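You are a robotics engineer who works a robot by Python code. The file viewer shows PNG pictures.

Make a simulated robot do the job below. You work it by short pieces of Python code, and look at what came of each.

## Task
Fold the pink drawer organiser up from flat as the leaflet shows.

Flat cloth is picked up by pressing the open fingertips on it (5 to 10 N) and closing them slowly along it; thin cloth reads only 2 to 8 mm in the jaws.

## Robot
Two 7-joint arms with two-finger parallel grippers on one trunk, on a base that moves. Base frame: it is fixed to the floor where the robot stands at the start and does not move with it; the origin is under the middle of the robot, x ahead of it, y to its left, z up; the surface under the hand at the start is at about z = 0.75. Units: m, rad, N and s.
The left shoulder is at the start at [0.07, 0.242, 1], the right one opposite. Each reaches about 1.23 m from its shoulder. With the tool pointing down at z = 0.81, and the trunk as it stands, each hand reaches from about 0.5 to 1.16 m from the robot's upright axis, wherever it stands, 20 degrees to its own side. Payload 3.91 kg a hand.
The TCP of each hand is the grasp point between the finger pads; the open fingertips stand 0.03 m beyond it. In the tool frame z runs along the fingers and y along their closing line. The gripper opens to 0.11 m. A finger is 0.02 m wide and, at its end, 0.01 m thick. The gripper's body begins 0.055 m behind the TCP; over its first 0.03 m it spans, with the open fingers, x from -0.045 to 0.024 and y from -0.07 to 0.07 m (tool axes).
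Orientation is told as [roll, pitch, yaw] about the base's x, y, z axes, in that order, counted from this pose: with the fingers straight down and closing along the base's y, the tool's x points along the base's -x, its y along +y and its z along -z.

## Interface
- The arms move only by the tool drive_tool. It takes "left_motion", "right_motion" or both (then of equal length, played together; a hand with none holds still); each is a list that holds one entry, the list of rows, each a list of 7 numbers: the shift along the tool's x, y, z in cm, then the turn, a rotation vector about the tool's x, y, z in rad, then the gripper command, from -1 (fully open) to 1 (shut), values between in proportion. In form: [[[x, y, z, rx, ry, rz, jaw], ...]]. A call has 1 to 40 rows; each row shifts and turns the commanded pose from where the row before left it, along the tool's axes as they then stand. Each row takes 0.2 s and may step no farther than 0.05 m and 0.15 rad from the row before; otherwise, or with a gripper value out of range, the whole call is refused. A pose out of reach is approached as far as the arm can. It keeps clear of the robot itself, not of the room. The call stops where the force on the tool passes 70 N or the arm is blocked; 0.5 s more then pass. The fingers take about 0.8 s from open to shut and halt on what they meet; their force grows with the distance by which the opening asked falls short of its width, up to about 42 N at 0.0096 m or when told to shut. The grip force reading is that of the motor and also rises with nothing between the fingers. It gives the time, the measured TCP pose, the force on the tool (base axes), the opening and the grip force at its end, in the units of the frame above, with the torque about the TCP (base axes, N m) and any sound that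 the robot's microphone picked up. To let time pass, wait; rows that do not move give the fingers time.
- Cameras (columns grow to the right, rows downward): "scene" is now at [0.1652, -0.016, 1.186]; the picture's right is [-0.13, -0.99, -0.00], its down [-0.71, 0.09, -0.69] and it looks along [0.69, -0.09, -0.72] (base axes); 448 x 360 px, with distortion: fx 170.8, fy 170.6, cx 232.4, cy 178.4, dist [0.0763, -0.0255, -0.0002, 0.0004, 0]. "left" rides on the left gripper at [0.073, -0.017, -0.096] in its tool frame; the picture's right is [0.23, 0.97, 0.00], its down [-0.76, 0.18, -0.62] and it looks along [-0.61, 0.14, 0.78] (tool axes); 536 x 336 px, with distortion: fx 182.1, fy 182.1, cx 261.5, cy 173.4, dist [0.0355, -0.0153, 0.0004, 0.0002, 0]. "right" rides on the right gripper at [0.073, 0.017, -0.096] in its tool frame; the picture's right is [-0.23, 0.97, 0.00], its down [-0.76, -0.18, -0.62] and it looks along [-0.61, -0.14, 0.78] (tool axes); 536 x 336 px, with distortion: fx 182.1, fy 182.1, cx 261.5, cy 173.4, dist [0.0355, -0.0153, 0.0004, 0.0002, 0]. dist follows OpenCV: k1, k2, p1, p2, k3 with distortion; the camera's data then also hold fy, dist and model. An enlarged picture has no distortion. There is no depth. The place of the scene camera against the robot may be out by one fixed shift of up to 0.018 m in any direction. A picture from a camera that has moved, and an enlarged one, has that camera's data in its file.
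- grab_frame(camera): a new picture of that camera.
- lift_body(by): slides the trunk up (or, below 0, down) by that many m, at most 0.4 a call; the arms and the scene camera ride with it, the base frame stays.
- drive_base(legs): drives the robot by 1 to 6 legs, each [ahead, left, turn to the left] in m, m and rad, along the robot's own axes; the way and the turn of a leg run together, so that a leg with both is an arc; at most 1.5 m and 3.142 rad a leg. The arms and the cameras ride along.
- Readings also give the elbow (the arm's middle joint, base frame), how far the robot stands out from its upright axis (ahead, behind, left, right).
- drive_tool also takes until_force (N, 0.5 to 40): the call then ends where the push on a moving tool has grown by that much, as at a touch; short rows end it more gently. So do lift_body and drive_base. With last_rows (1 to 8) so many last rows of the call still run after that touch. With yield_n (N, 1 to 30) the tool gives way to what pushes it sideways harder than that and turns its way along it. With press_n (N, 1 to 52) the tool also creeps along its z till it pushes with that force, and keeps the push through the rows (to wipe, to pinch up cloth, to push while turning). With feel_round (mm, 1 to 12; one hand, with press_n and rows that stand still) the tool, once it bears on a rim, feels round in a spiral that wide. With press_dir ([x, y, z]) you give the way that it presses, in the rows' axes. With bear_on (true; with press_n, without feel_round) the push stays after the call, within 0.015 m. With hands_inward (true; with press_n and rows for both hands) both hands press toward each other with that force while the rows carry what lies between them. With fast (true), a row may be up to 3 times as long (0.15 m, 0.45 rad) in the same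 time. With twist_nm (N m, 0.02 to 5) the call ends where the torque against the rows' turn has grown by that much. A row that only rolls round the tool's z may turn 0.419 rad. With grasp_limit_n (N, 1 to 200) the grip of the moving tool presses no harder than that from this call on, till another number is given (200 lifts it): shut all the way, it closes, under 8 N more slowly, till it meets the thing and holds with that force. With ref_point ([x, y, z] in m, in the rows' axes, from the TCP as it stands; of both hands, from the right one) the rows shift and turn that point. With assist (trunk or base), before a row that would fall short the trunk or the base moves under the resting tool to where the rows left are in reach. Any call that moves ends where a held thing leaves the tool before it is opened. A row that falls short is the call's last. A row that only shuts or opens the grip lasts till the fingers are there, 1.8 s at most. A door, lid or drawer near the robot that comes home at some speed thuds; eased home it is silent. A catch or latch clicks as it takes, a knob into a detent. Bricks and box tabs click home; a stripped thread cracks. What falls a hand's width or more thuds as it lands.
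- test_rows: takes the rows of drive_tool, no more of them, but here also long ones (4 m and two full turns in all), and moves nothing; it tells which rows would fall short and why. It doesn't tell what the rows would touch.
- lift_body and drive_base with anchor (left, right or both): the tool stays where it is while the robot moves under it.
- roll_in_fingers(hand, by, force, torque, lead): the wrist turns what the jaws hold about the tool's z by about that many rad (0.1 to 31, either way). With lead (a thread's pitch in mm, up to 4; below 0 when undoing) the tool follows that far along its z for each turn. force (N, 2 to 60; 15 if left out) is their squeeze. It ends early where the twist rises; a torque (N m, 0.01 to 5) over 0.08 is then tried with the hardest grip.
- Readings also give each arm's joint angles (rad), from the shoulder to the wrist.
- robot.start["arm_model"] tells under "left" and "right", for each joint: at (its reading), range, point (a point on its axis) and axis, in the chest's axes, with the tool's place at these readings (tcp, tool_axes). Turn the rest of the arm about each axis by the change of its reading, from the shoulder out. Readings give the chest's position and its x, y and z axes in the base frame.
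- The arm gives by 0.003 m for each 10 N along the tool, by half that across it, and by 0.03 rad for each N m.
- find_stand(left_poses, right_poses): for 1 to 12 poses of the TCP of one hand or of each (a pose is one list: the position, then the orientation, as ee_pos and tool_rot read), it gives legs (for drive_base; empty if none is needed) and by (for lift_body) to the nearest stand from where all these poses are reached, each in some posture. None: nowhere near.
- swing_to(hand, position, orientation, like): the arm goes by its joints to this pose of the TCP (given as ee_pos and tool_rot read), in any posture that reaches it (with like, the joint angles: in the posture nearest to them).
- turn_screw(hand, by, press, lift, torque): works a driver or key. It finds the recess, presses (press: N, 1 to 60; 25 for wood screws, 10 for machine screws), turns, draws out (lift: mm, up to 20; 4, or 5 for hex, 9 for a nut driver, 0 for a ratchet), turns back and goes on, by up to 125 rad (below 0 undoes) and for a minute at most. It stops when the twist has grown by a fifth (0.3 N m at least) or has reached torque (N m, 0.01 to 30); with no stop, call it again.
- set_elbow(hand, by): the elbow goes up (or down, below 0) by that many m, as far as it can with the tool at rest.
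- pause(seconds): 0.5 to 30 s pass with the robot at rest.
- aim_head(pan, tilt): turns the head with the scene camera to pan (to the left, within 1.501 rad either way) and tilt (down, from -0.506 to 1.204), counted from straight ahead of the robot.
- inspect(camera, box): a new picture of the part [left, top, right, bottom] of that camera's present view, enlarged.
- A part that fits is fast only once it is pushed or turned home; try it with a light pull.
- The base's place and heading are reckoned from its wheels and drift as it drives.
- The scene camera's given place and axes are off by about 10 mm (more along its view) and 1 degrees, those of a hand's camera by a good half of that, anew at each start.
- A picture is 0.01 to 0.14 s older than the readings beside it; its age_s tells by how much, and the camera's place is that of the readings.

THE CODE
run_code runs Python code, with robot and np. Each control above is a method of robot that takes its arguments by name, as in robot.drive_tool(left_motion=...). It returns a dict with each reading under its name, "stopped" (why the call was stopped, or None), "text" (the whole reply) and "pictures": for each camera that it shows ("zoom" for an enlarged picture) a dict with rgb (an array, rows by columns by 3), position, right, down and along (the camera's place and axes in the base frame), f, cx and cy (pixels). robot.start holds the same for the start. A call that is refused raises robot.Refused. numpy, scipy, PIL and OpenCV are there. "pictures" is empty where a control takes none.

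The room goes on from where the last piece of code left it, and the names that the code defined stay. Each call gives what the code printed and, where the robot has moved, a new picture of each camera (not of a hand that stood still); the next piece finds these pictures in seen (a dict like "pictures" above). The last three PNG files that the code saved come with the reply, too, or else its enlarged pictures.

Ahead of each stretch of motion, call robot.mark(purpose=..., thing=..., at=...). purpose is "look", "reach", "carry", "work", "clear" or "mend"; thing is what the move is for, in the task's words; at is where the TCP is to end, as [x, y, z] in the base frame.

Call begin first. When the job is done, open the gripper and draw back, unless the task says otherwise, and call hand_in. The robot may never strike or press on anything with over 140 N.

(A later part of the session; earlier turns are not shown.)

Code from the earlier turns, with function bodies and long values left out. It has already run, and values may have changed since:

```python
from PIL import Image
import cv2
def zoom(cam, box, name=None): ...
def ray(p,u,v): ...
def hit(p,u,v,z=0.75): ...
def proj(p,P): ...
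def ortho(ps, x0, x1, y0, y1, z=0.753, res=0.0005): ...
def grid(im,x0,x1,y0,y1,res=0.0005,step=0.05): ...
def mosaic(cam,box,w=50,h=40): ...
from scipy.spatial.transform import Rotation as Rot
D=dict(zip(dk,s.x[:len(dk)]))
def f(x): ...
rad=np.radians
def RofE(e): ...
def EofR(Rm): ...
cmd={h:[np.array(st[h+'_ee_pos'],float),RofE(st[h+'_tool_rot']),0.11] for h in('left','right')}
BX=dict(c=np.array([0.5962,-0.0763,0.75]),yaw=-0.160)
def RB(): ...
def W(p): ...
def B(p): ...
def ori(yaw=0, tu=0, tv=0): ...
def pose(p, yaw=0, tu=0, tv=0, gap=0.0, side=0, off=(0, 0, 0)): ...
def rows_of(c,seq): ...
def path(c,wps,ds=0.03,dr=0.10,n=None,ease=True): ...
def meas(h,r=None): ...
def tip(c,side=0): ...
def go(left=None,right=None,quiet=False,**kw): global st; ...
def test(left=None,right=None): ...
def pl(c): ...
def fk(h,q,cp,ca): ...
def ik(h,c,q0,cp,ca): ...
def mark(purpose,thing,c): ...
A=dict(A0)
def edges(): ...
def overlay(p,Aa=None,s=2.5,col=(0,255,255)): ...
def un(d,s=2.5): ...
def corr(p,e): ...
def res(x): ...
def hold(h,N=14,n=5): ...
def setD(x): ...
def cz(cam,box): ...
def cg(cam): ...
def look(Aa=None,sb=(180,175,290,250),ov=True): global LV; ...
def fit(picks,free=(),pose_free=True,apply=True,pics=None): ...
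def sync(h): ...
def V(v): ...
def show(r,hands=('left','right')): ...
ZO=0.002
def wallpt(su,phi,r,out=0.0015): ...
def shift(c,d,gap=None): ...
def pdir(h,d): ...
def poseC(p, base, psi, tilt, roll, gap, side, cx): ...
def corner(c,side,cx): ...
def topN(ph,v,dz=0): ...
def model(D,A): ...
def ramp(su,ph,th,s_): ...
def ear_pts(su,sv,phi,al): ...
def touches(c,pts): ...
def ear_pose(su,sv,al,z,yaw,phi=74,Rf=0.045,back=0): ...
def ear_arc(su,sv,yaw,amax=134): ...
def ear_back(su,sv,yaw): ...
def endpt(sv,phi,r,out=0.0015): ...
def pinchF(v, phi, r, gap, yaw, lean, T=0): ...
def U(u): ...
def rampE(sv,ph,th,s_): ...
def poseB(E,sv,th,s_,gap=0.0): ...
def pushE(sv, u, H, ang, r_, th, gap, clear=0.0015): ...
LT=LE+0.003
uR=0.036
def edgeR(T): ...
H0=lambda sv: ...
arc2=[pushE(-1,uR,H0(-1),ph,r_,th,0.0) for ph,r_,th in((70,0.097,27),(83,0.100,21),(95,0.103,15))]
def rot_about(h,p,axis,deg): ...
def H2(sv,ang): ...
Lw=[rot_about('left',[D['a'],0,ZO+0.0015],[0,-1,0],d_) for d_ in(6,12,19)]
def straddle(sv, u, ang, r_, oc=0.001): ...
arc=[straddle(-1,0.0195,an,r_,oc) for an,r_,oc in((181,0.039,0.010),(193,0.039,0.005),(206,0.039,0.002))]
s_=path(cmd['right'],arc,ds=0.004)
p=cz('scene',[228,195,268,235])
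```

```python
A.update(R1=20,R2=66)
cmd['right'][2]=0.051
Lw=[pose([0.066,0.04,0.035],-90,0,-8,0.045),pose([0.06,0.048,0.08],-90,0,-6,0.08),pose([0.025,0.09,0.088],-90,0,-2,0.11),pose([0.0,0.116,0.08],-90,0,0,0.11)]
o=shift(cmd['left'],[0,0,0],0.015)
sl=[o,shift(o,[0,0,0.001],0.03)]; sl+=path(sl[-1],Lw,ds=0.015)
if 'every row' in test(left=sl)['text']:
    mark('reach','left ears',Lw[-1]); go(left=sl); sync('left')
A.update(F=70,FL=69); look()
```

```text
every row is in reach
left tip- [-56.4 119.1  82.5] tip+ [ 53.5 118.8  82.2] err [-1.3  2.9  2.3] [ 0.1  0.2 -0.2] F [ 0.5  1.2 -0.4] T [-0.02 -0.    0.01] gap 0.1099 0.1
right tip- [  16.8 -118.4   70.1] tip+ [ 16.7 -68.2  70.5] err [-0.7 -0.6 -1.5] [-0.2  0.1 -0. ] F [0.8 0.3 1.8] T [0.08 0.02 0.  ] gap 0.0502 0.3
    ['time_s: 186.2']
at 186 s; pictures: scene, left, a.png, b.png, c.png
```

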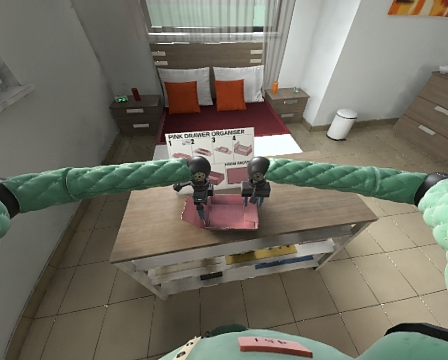

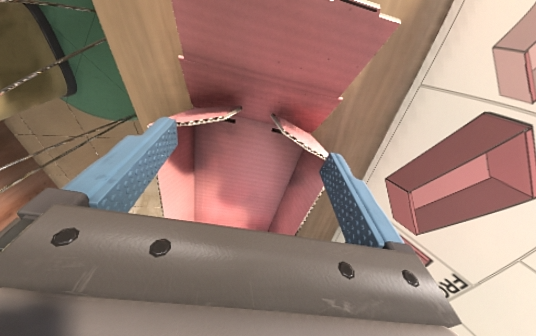

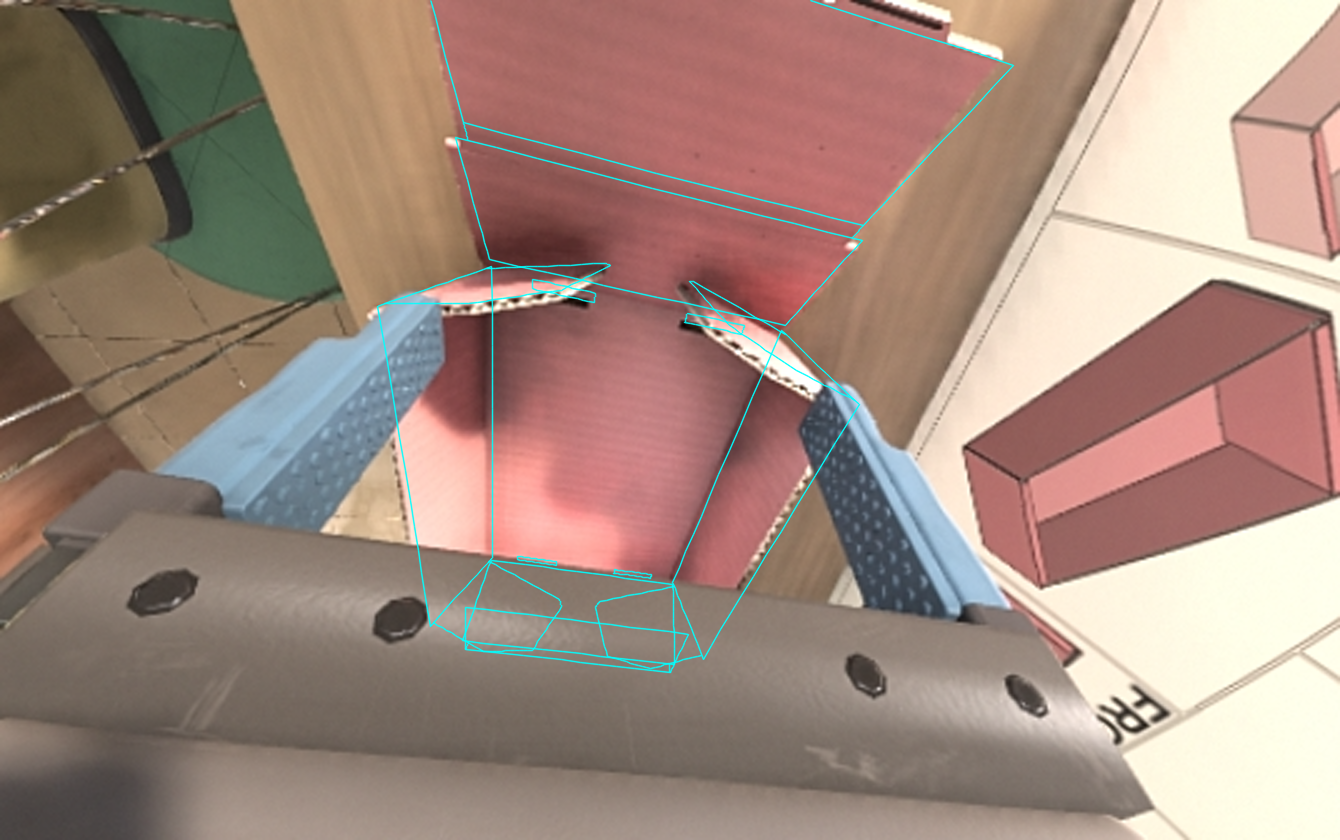

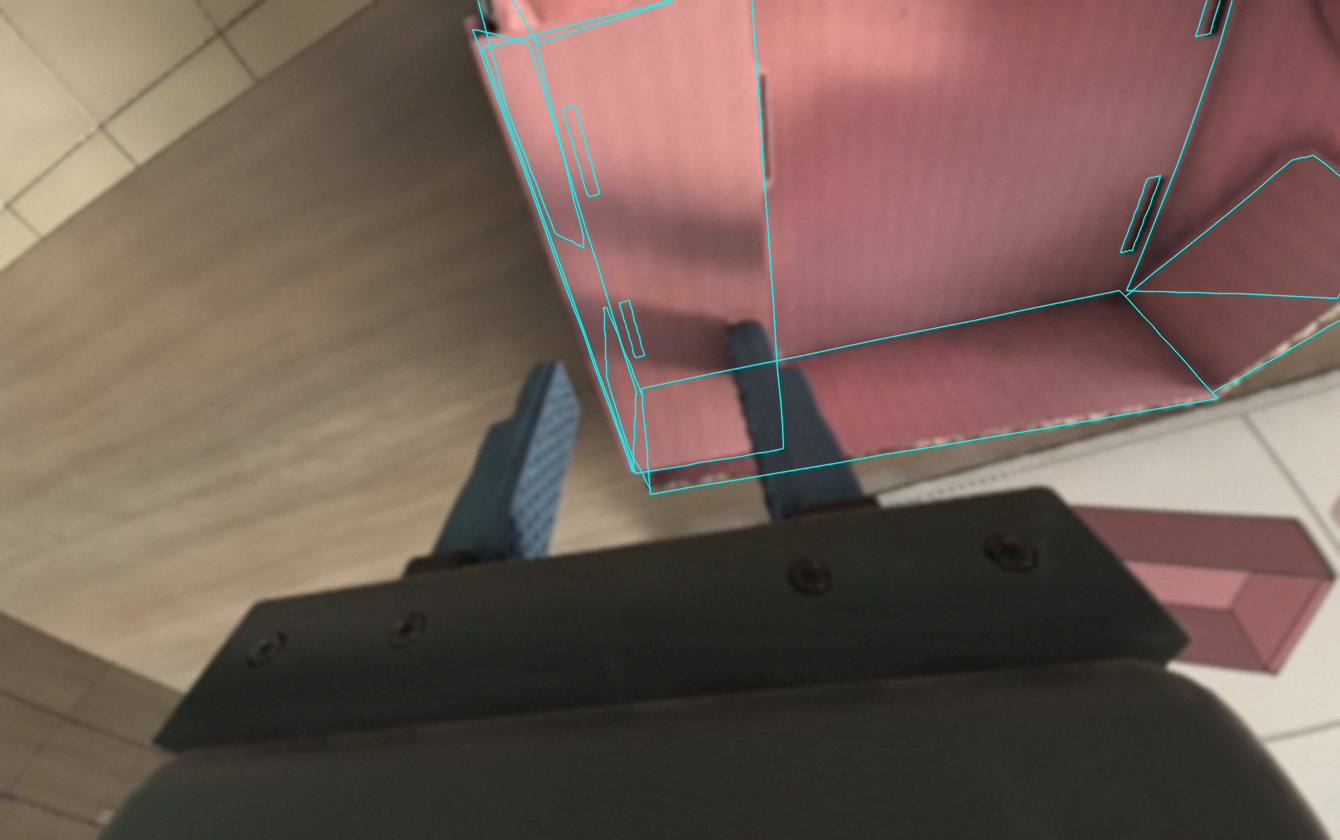

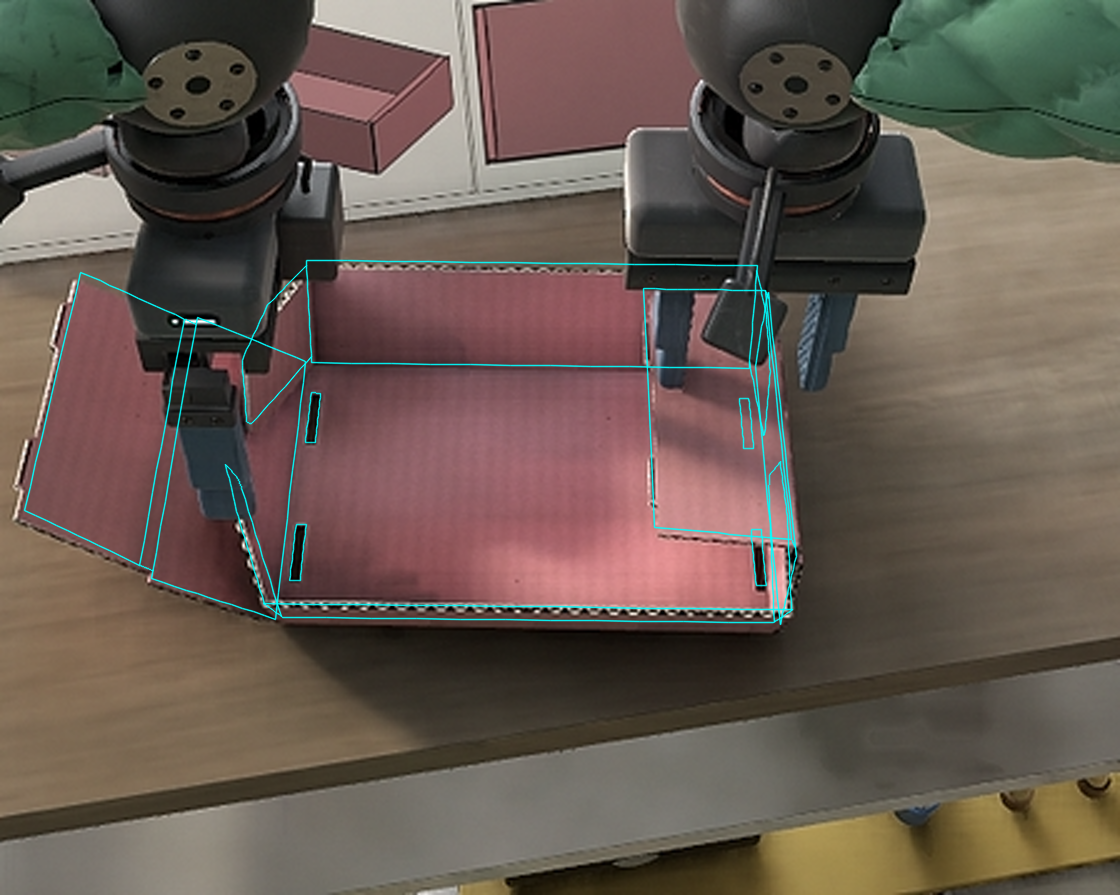

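```python
BX['c']=W([-0.0008,0,0]); A['F']=75
def eartop(ph,al,l=0.035):
    t,a_=rad(ph),rad(al); return np.array([D['a']+D['h2']*np.cos(t)-l*np.sin(a_)*np.sin(t),D['b1']+l*np.cos(a_),0.0035+D['h2']*np.sin(t)+l*np.sin(a_)*np.cos(t)])
p0=eartop(68,69); print(p0,eartop(89,83))
mark('work','left ears',pose([0,0.11,0.058],-90))
r=go(left=path(cmd['left'],[pose([0,0.117,0.073],-90,0,0,0.11),pose([0,0.117,0.061],-90,0,0,0.11)],ds=0.0025,ease=False),until_force=2.5)
z0=tip(cmd['left'],-1)[2]
if r['stopped'] and abs(z0-p0[2])<0.004:
    seq=[]
    for i,ph in enumerate(np.linspace(68,88.5,11)):
        p=eartop(ph,np.interp(ph,[76,89],[69,83])); seq.append(pose([0,p[1]-0.0007,z0+p[2]-p0[2]-0.0015-0.0015*i/10],-90,0,0,min(0.11,2*p[0])))
    go(left=seq+[seq[-1]]*3,until_force=22)
    A.update(N=88,F=88,NL=83,FL=83)
look()
```

```text
[0.05636275 0.11776304 0.06659103] [0.03233712 0.10948559 0.05894211]
left tip- [-53.3 117.1  67.5] tip+ [ 56.6 116.8  67.2] err [0. 0. 0.] [0. 0. 0.] F [ 0.8  0.  -0.4] T [0.03 0.01 0.  ] gap 0.1099 0.0
right tip- [  17.6 -118.5   69.9] tip+ [ 17.5 -68.3  70.3] err [-0.7 -0.7 -1.7] [-0.2  0.1 -0. ] F [ 0.1 -1.   2.3] T [ 0.05  0.02 -0.01] gap 0.0502 0.0
    ['time_s: 188.5', "stopped in row 9 (left hand): the force on the tool changed by as much as was asked; the commanded pose now lies on the row's line, as far along as the tool got"]
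left tip- [-31.7 109.1  61.5] tip+ [ 33.6 109.3  61.6] err [0.9 0.1 4.4] [-0.  -0.1  0.2] Fm [ 1.   3.2 14.5] T [0.17 0.   0.03] gap 0.0653 0.0
right tip- [  17.5 -118.4   69.9] tip+ [ 17.4 -68.2  70.1] err [-0.8 -0.6 -1.8] [-0.3  0.2 -0. ] Fm [ 0.5 -0.2  1. ] T [ 0.03  0.01 -0.01] gap 0.0502 0.0
    ['time_s: 191.6']
at 192 s; pictures: scene, left, a.png, b.png, c.png
```

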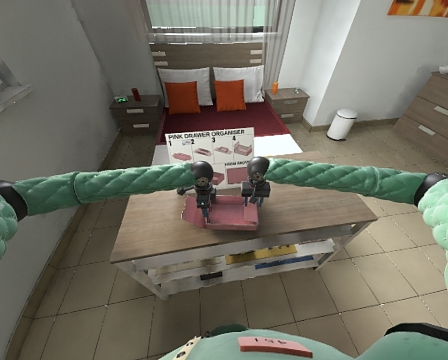

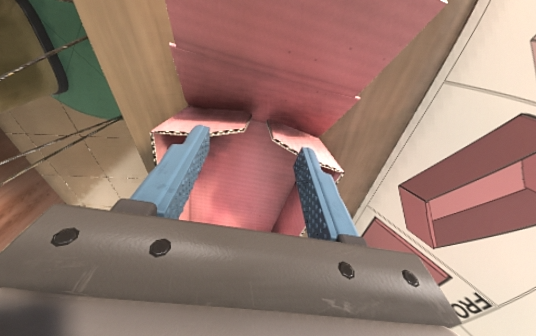

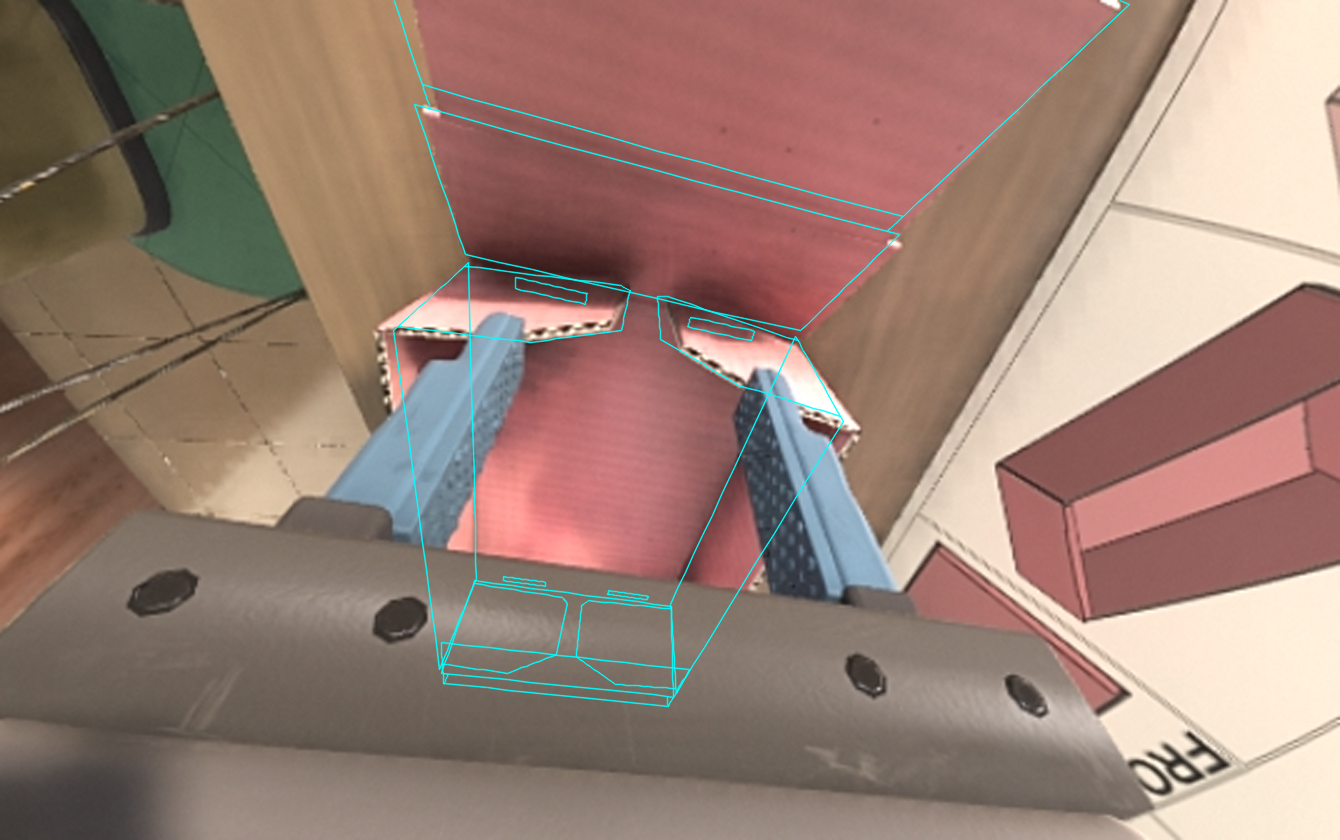

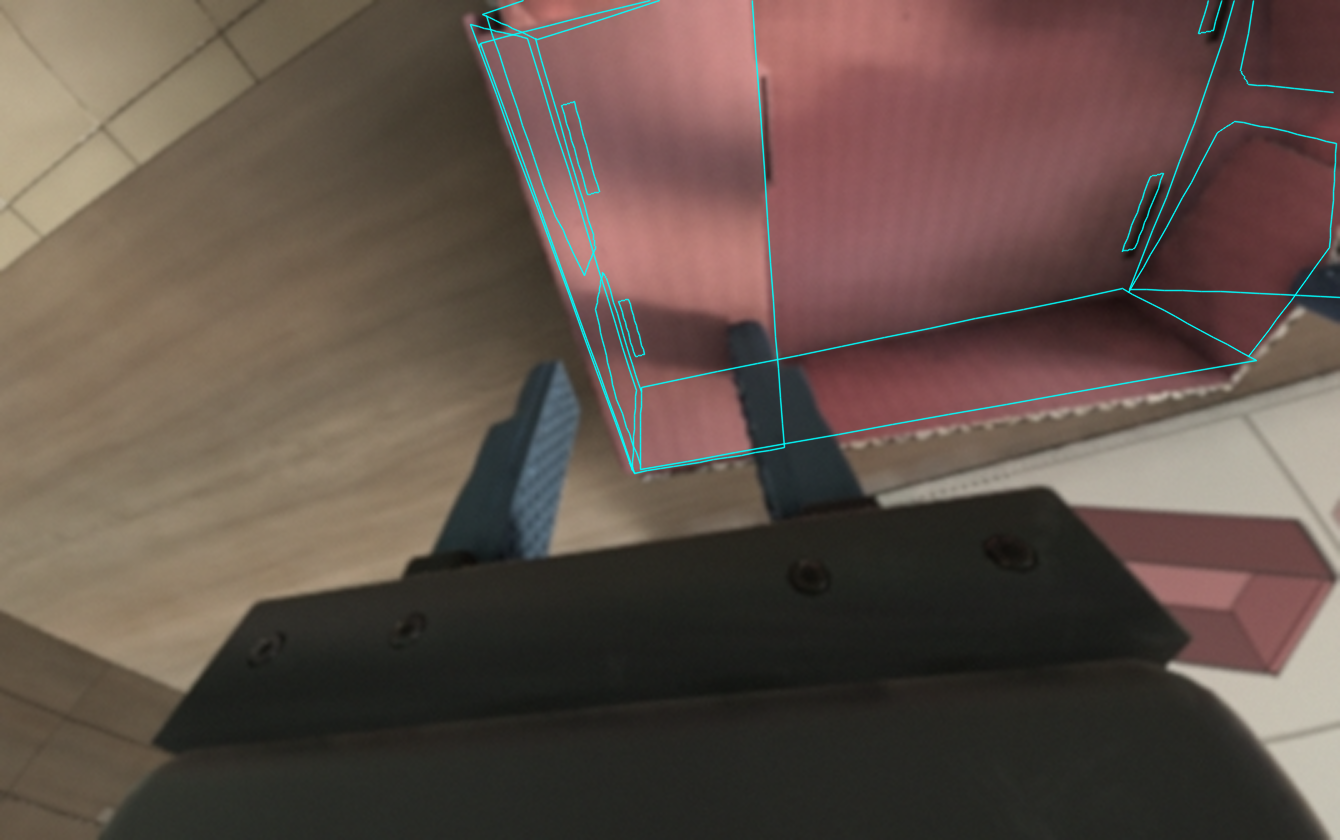

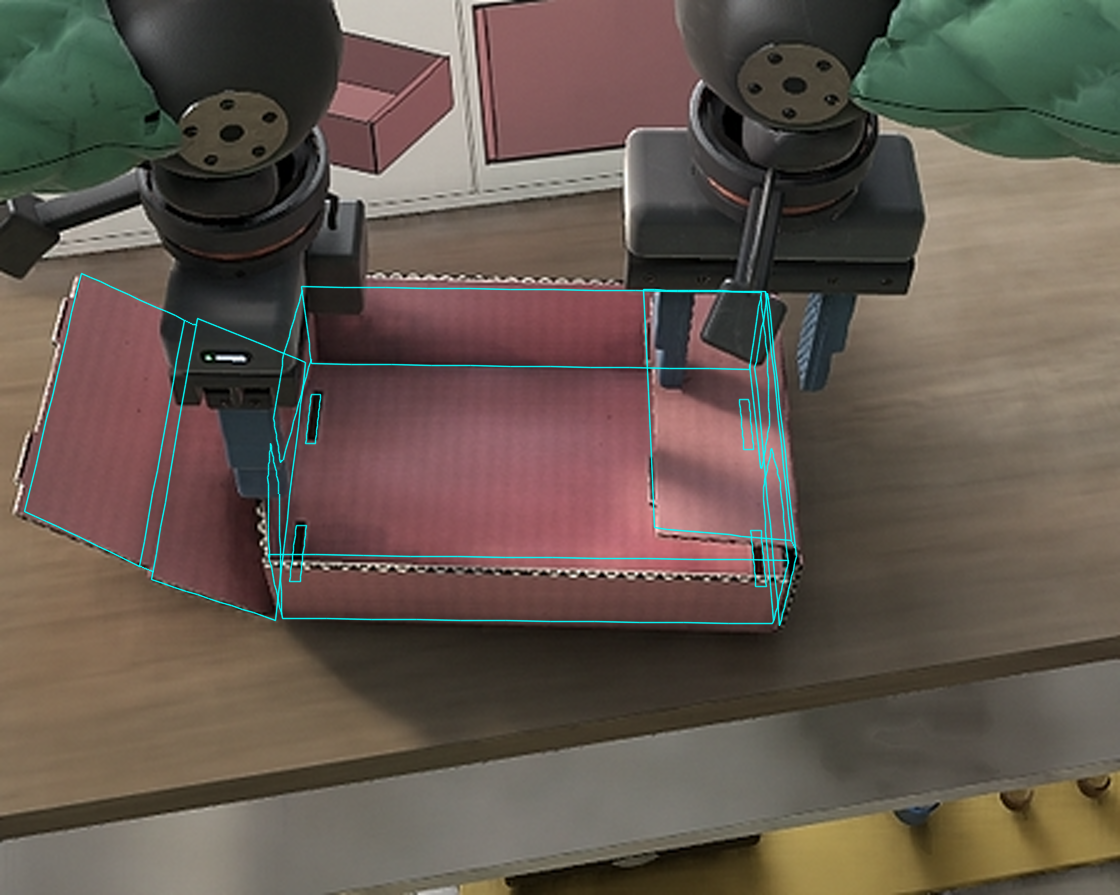

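```python
BX['yaw']-=rad(0.5)
c=cmd['left']; seq=[shift(c,np.array([0,-0.003,-0.0022])*k/3,c[2]-0.0033*k) for k in(1,2,3)]
mark('work','left ears',seq[-1]); go(left=seq+[seq[-1]]*2)
arc=[straddle(-1,0.018,an,r_,oc) for an,r_,oc in((184,0.037,0.008),(195,0.037,0.004),(208,0.037,0.0015))]
mark('work','right inner wall',arc[-1]); sync('right')
s_=path(cmd['right'],arc,ds=0.004); go(right=s_+[s_[-1]]*2,until_force=12)
A.update(N=87,F=86,R1=58,R2=60); look(sb=(190,175,300,250))
p=cz('scene',[228,195,268,235]); Image.fromarray(cv2.resize(p['rgb'],None,fx=2.5,fy=2.5,interpolation=cv2.INTER_CUBIC)).save('a.png')
```

```text
left tip- [-28.7 104.6  60.1] tip+ [ 26.4 105.1  60.4] err [-0.3 -1.3  5.3] [ 0.1 -0.3  0. ] Fm [ 0.9  2.2 13.8] T [0.09 0.04 0.08] gap 0.0551 0.1
right tip- [  18.5 -118.4   69.9] tip+ [ 18.  -68.2  70.3] err [-0.8 -0.8 -1.7] [-0.2  0.1 -0. ] Fm [ 0.4 -0.1  1.2] T [0.03 0.   0.  ] gap 0.0502 0.1
    ['time_s: 192.7']
left tip- [-27.9 106.5  58.7] tip+ [ 27.7 107.1  59. ] err [0.7 0.6 3.9] [ 0.1 -0.3  0.1] F [0.  0.6 2.2] T [ 0.01 -0.02  0.01] gap 0.0556 0.1
right tip- [  20.  -110.2   60.9] tip+ [ 20.  -67.4  60.9] err [0. 0. 0.] [0. 0. 0.] F [1.1 0.3 2.3] T [-0.02 -0.03  0.04] gap 0.0428 0.7
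    ['time_s: 194.5', "stopped in row 6 (right hand): the force on the tool changed by as much as was asked; the commanded pose now lies on the row's line, as far along as the tool got"]
at 195 s; pictures: scene, right, left, b.png, c.png, a.png
```

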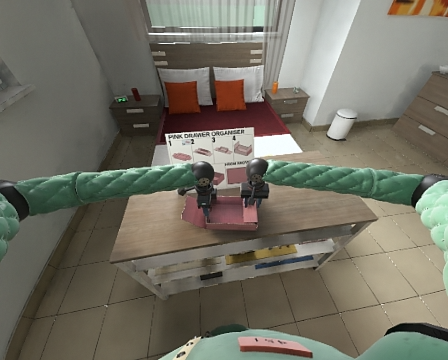

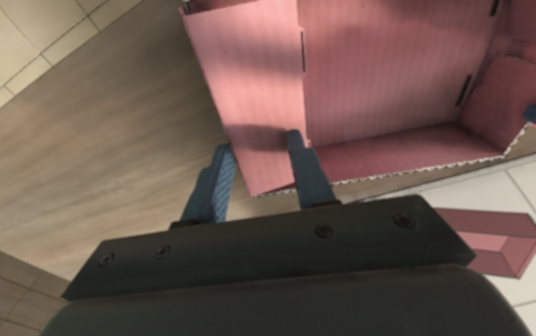

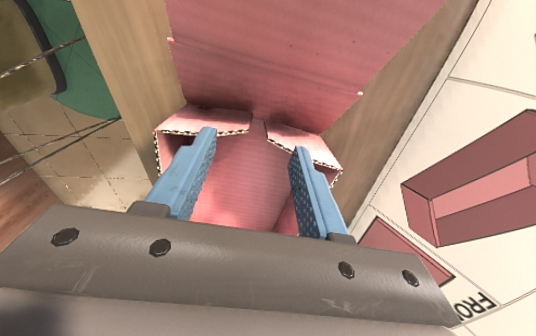

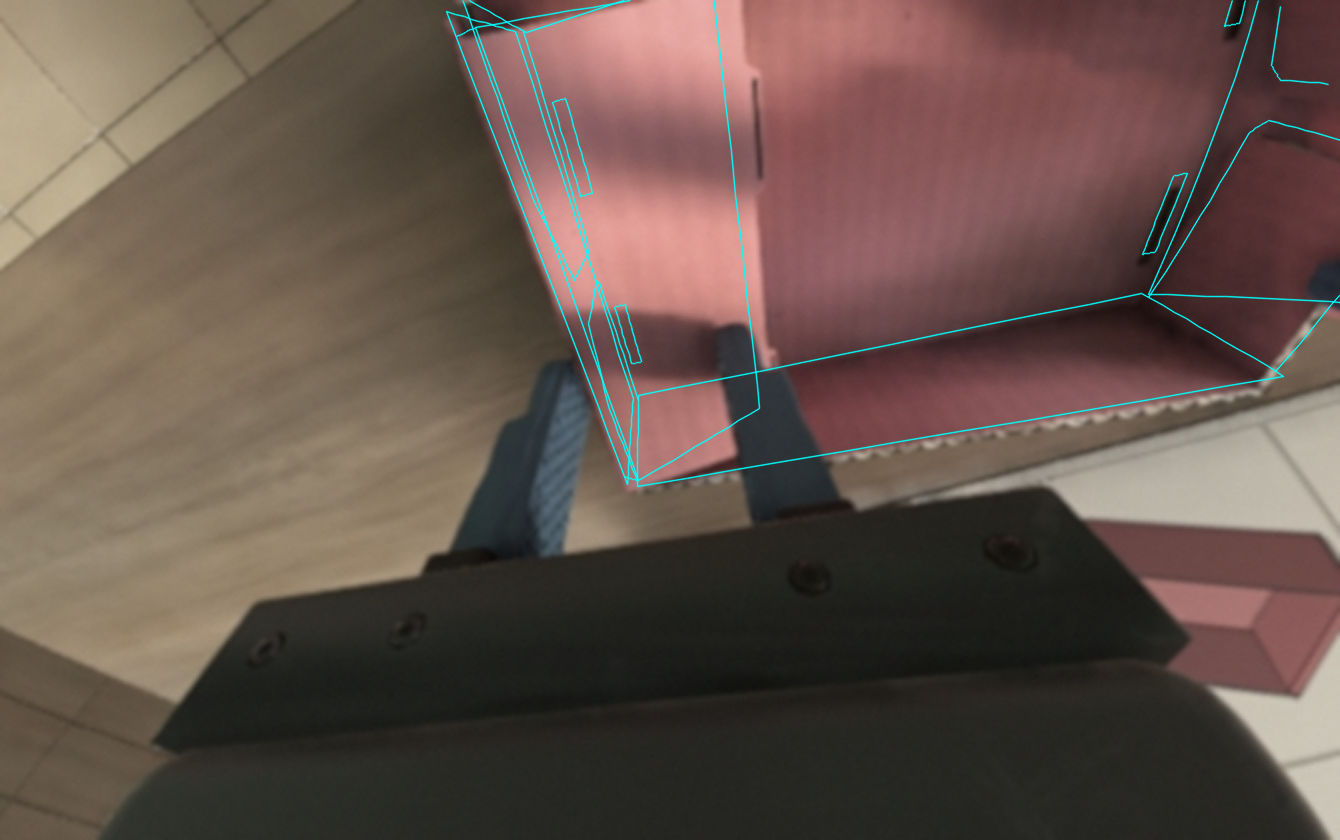

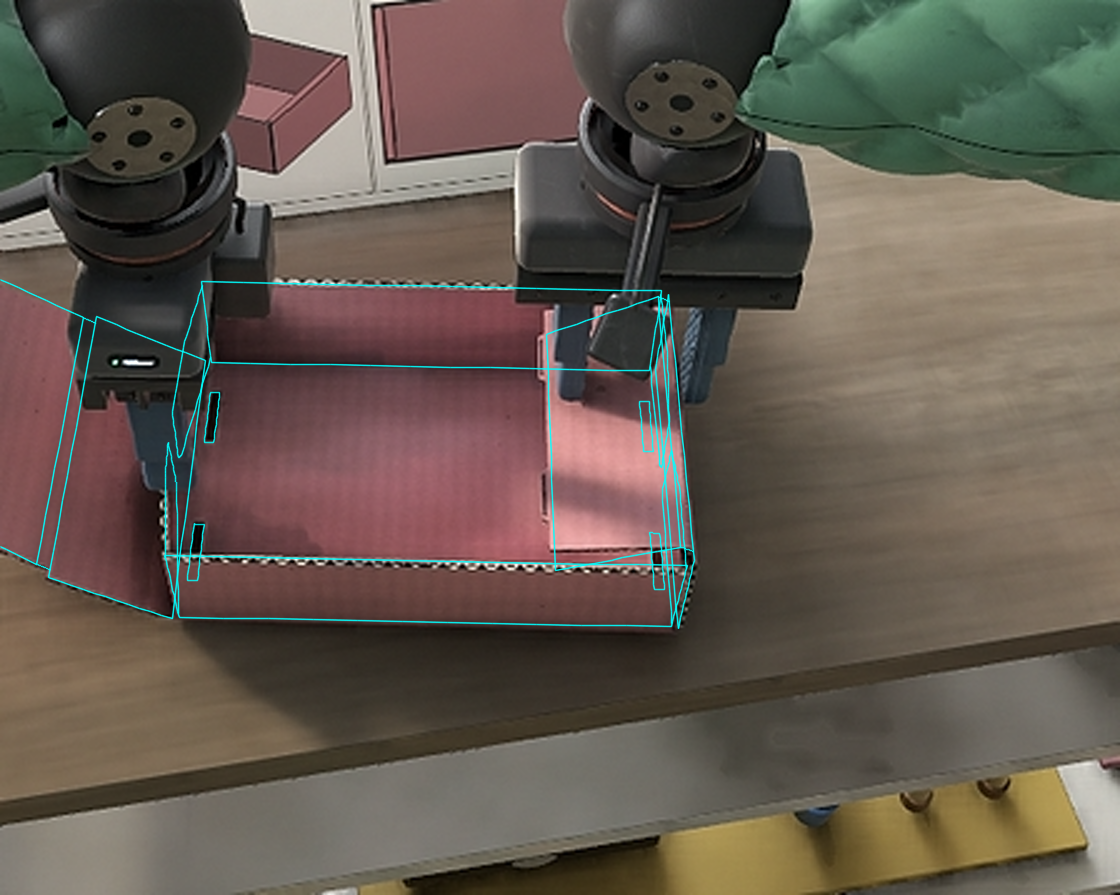

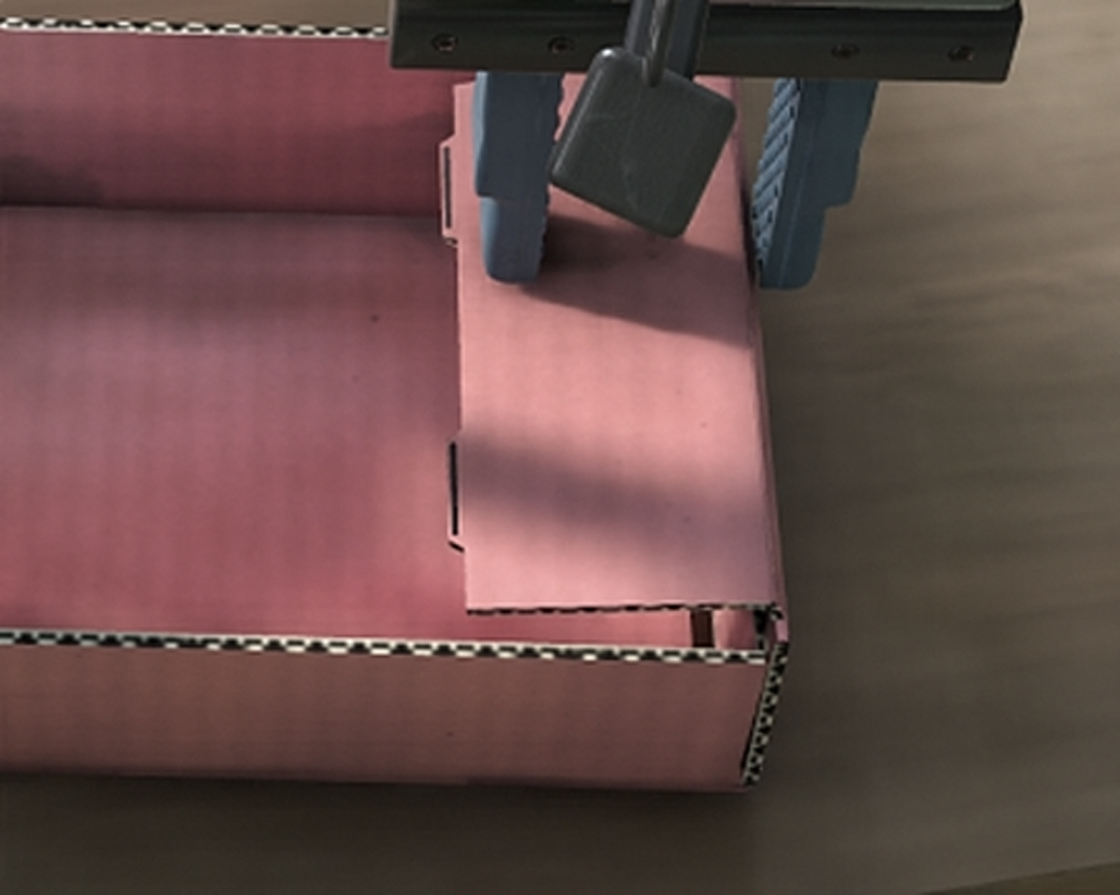

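```python
def big(cam,box,name,s=2.5): 
    p=cz(cam,box); Image.fromarray(cv2.resize(p['rgb'],None,fx=s,fy=s,interpolation=cv2.INTER_CUBIC)).save(name); return p
big('right',[190,110,320,200],'a.png'); big('right',[160,0,260,62],'b.png'); big('scene',[245,199,265,223],'c.png')
st=robot.pause(seconds=0.5); show(st)
```

```text
left tip- [-28.2 106.4  58.8] tip+ [ 27.5 106.9  59.1] err [0.4 0.5 4. ] [ 0.1 -0.3  0. ] Fm [1.2 0.9 2.5] T [ 0.04 -0.   -0.01] gap 0.0557 0.1
right tip- [  20.1 -110.6   61. ] tip+ [ 20.  -67.8  61.1] err [-0.  -0.5  0.1] [ 0.1 -0.1 -0. ] Fm [-0.1  0.1  1.3] T [ 0.03 -0.02  0.01] gap 0.0428 0.7
    ['time_s: 195.3']
at 195 s; pictures: scene, a.png, b.png, c.png
```

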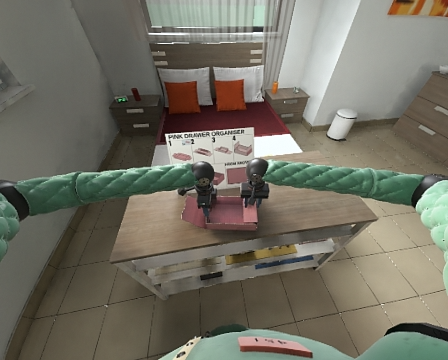

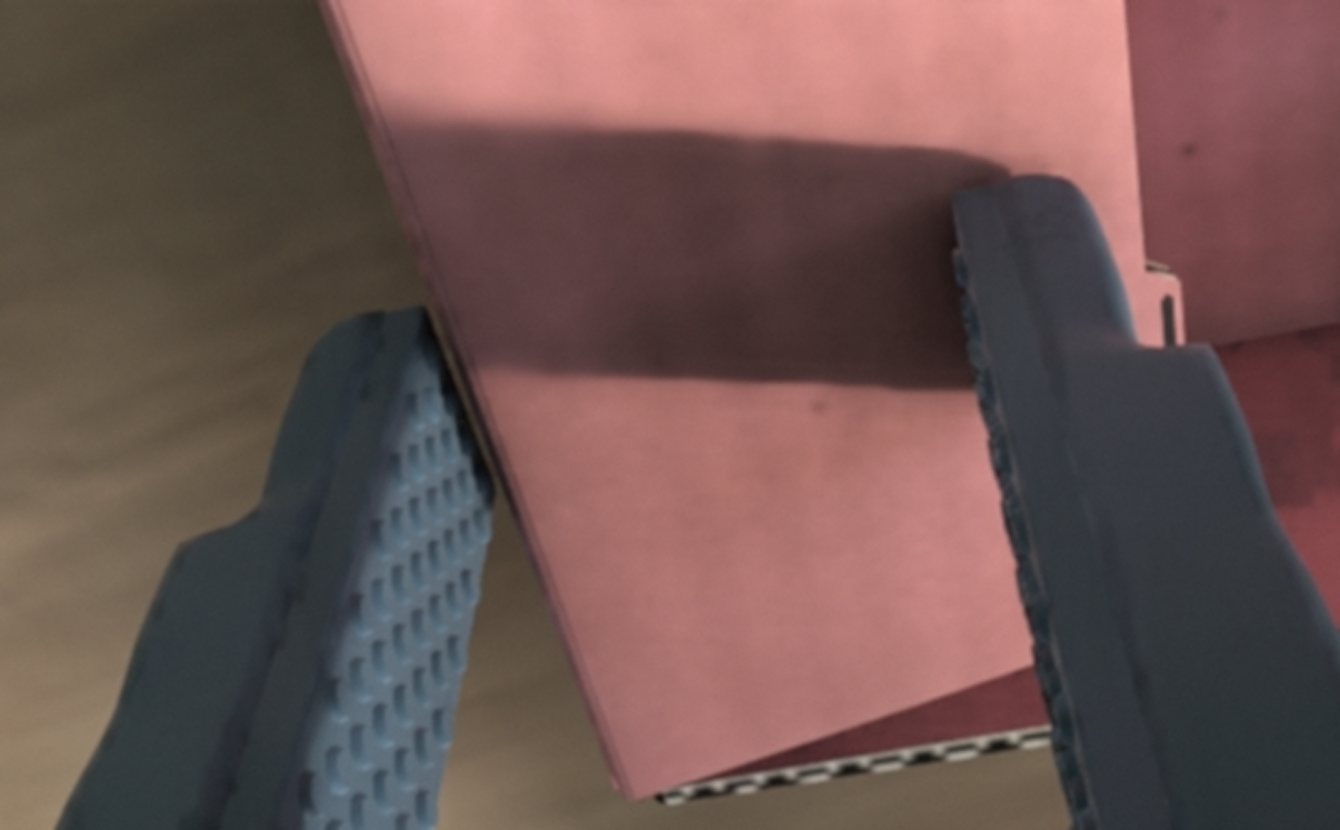

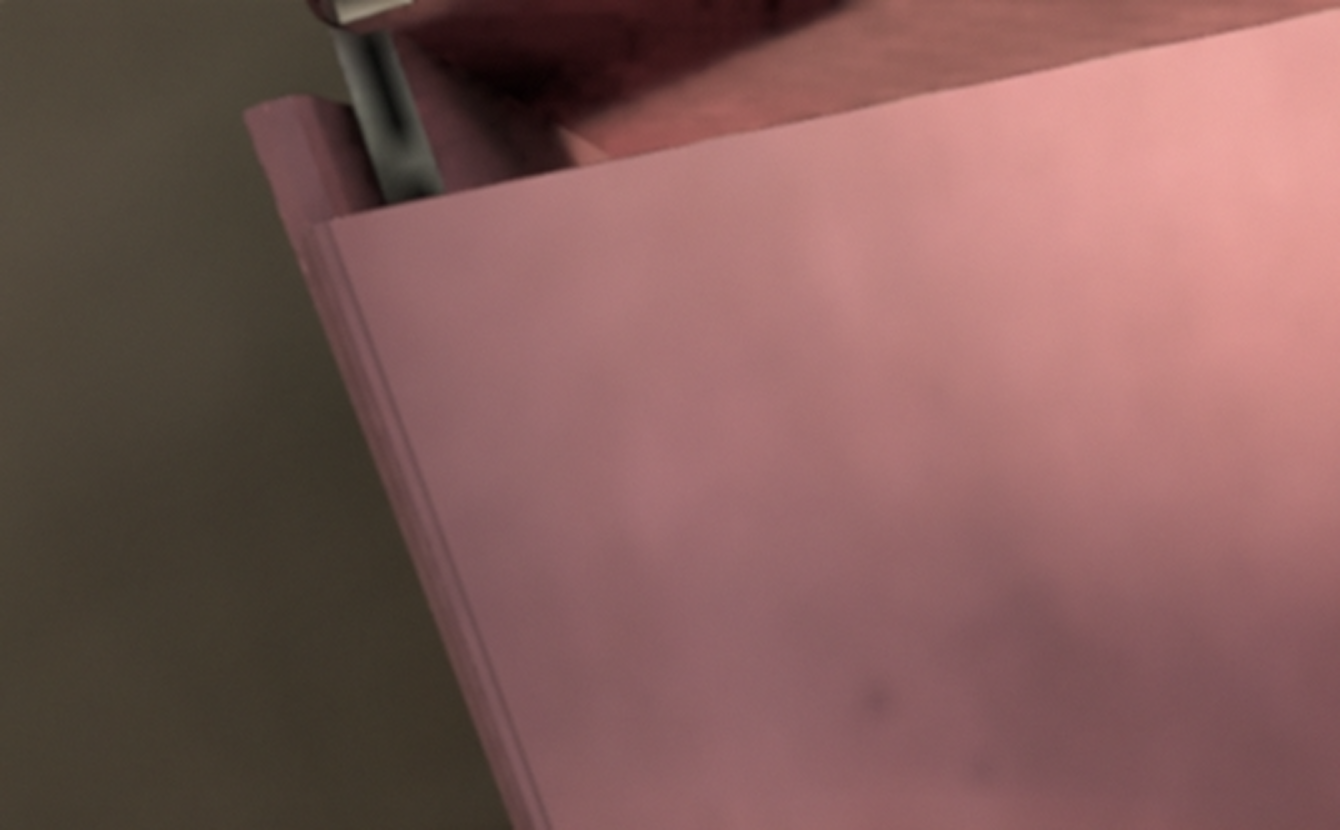

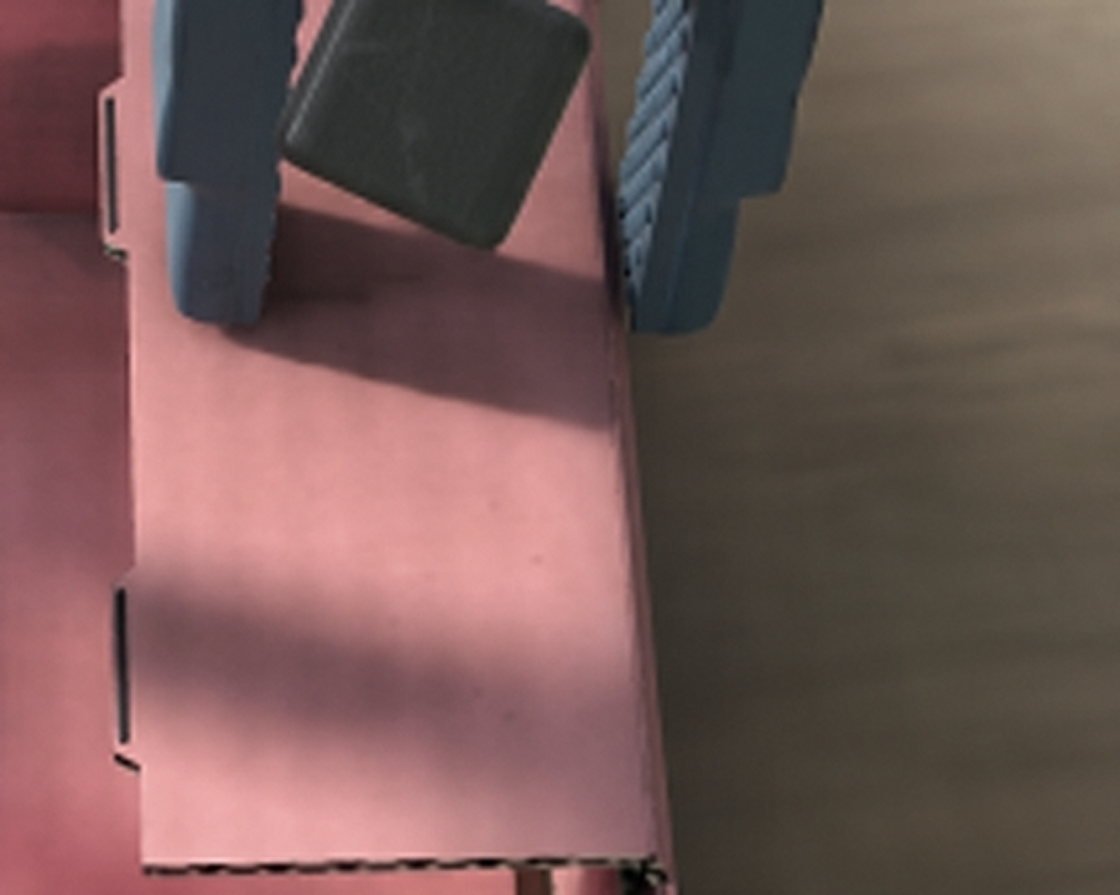

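```python
sync('left'); sync('right'); cmd['right'][2]=0.0435
c=cmd['right']; cl=cmd['left']
sr=[shift(c,[0,-0.0017,0],0.047),shift(c,[0,-0.0017,-0.001],0.047),shift(c,[0,-0.0017,-0.0035],0.047),shift(c,[0,-0.0017,-0.006],0.047)]
sl=[shift(cl,[0,0,-0.001]),shift(cl,[0,0,-0.002]),shift(cl,[0,0,-0.003]),shift(cl,[0,0,-0.003])]
mark('work','right inner wall',sr[-1]); go(sl+[sl[-1]]*3,sr+[sr[-1]]*3)
big('right',[150,0,380,200],'a.png'); big('scene',[228,195,268,235],'c.png');
```

```text
left tip- [-28.  106.   58.4] tip+ [ 27.5 106.5  58.8] err [ 0.1 -0.4  2.7] [-0.  -0.1 -0. ] Fm [-0.4  1.9  8.6] T [ 0.06 -0.    0.  ] gap 0.0555 0.0
right tip- [  19.2 -113.9   55.2] tip+ [ 19.2 -67.   55. ] err [-0.9  0.7  0.1] [-0.4  0.1 -0.1] Fm [ 0.3 -0.3  2.6] T [ 0.08 -0.01 -0.01] gap 0.0469 0.1
    ['time_s: 196.8']
at 197 s; pictures: scene, right, a.png, c.png
```

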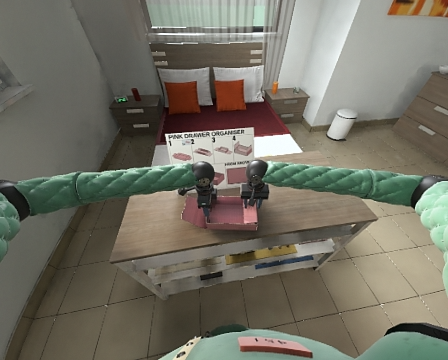

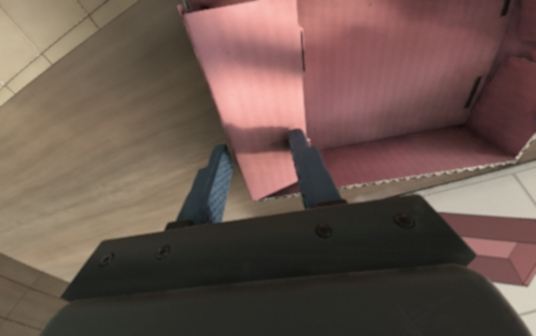

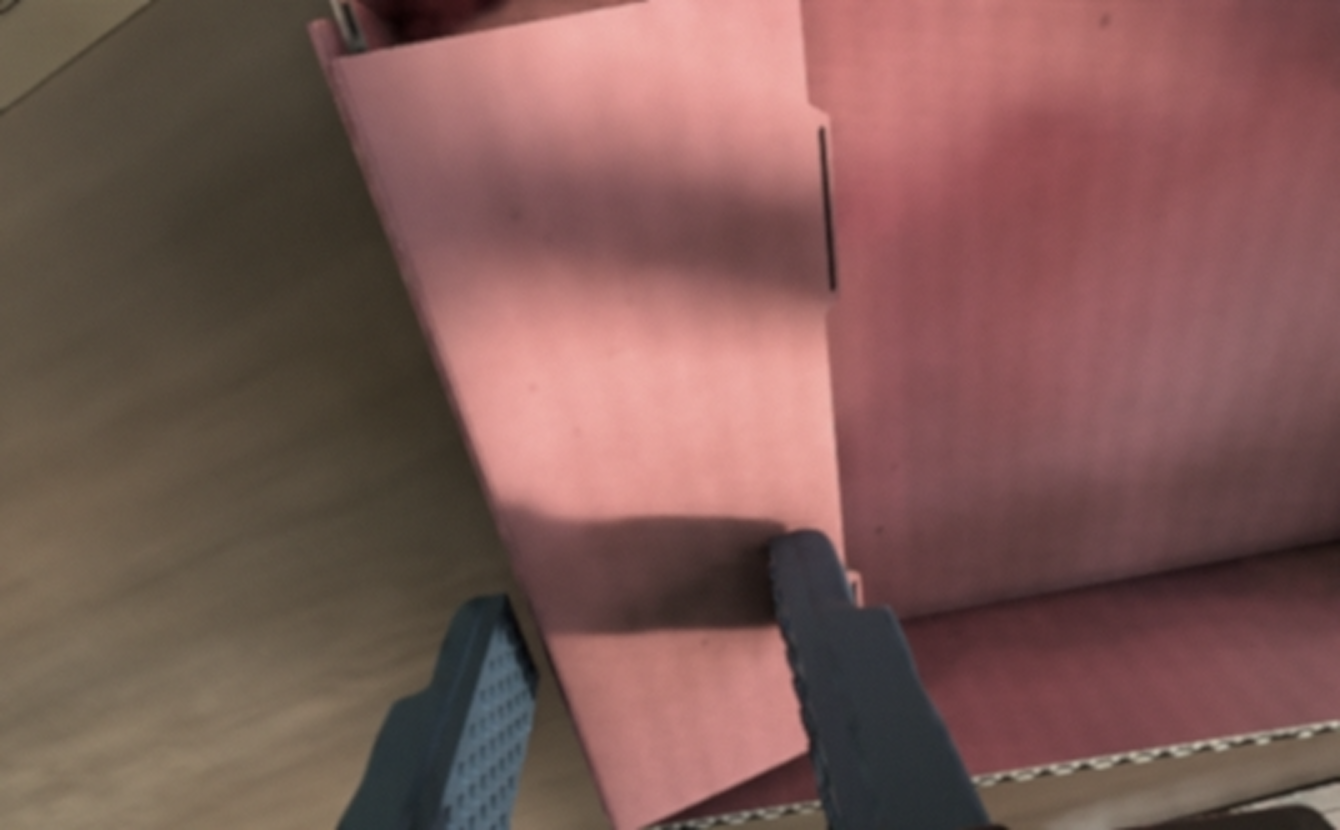

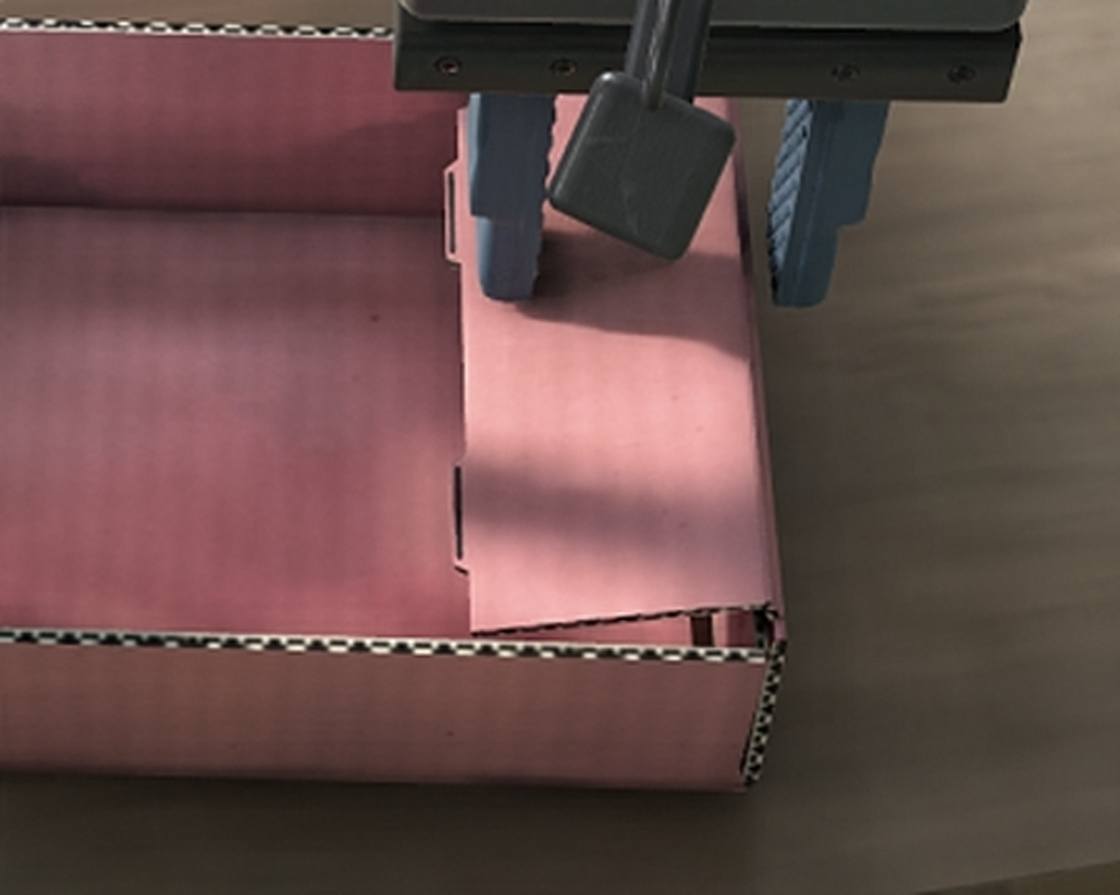

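```python
def lag(c0,seq,k=0.6):
    G=[c0[2]]+[s[2] for s in seq]; out=[[s[0],s[1],k*G[i]+(1-k)*G[i+1]] for i,s in enumerate(seq)]; return out+[seq[-1]]
arc=[straddle(-1,0.02,an,r_,oc) for an,r_,oc in((208,0.0385,0.002),(222,0.039,0.001),(236,0.039,0.0005),(250,0.039,0.0))]
mark('work','right inner wall',arc[-1])
s_=lag(cmd['right'],path(cmd['right'],arc,ds=0.0035)); go(right=s_+[s_[-1]]*2,until_force=20)
big('right',[130,0,400,220],'a.png'); big('scene',[228,195,268,235],'c.png'); big('left',[150,170,330,260],'b.png');
```

```text
left tip- [-27.8 105.   60.7] tip+ [ 27.7 105.5  61.1] err [ 0.3 -1.4  5. ] [-0.1 -0.1 -0. ] Fm [0.1 0.4 8.2] T [ 0.05 -0.03 -0.02] gap 0.0555 0.1
right tip- [  17.  -107.9   27.6] tip+ [ 17.1 -85.5  27.6] err [-2.9  1.6  0.7] [ 0.   0.  -0.3] Fm [0.4 1.6 1.2] T [ 0.01 -0.02  0.05] gap 0.0224 4.5
    ['time_s: 199.8']
at 200 s; pictures: scene, right, a.png, c.png, b.png
```

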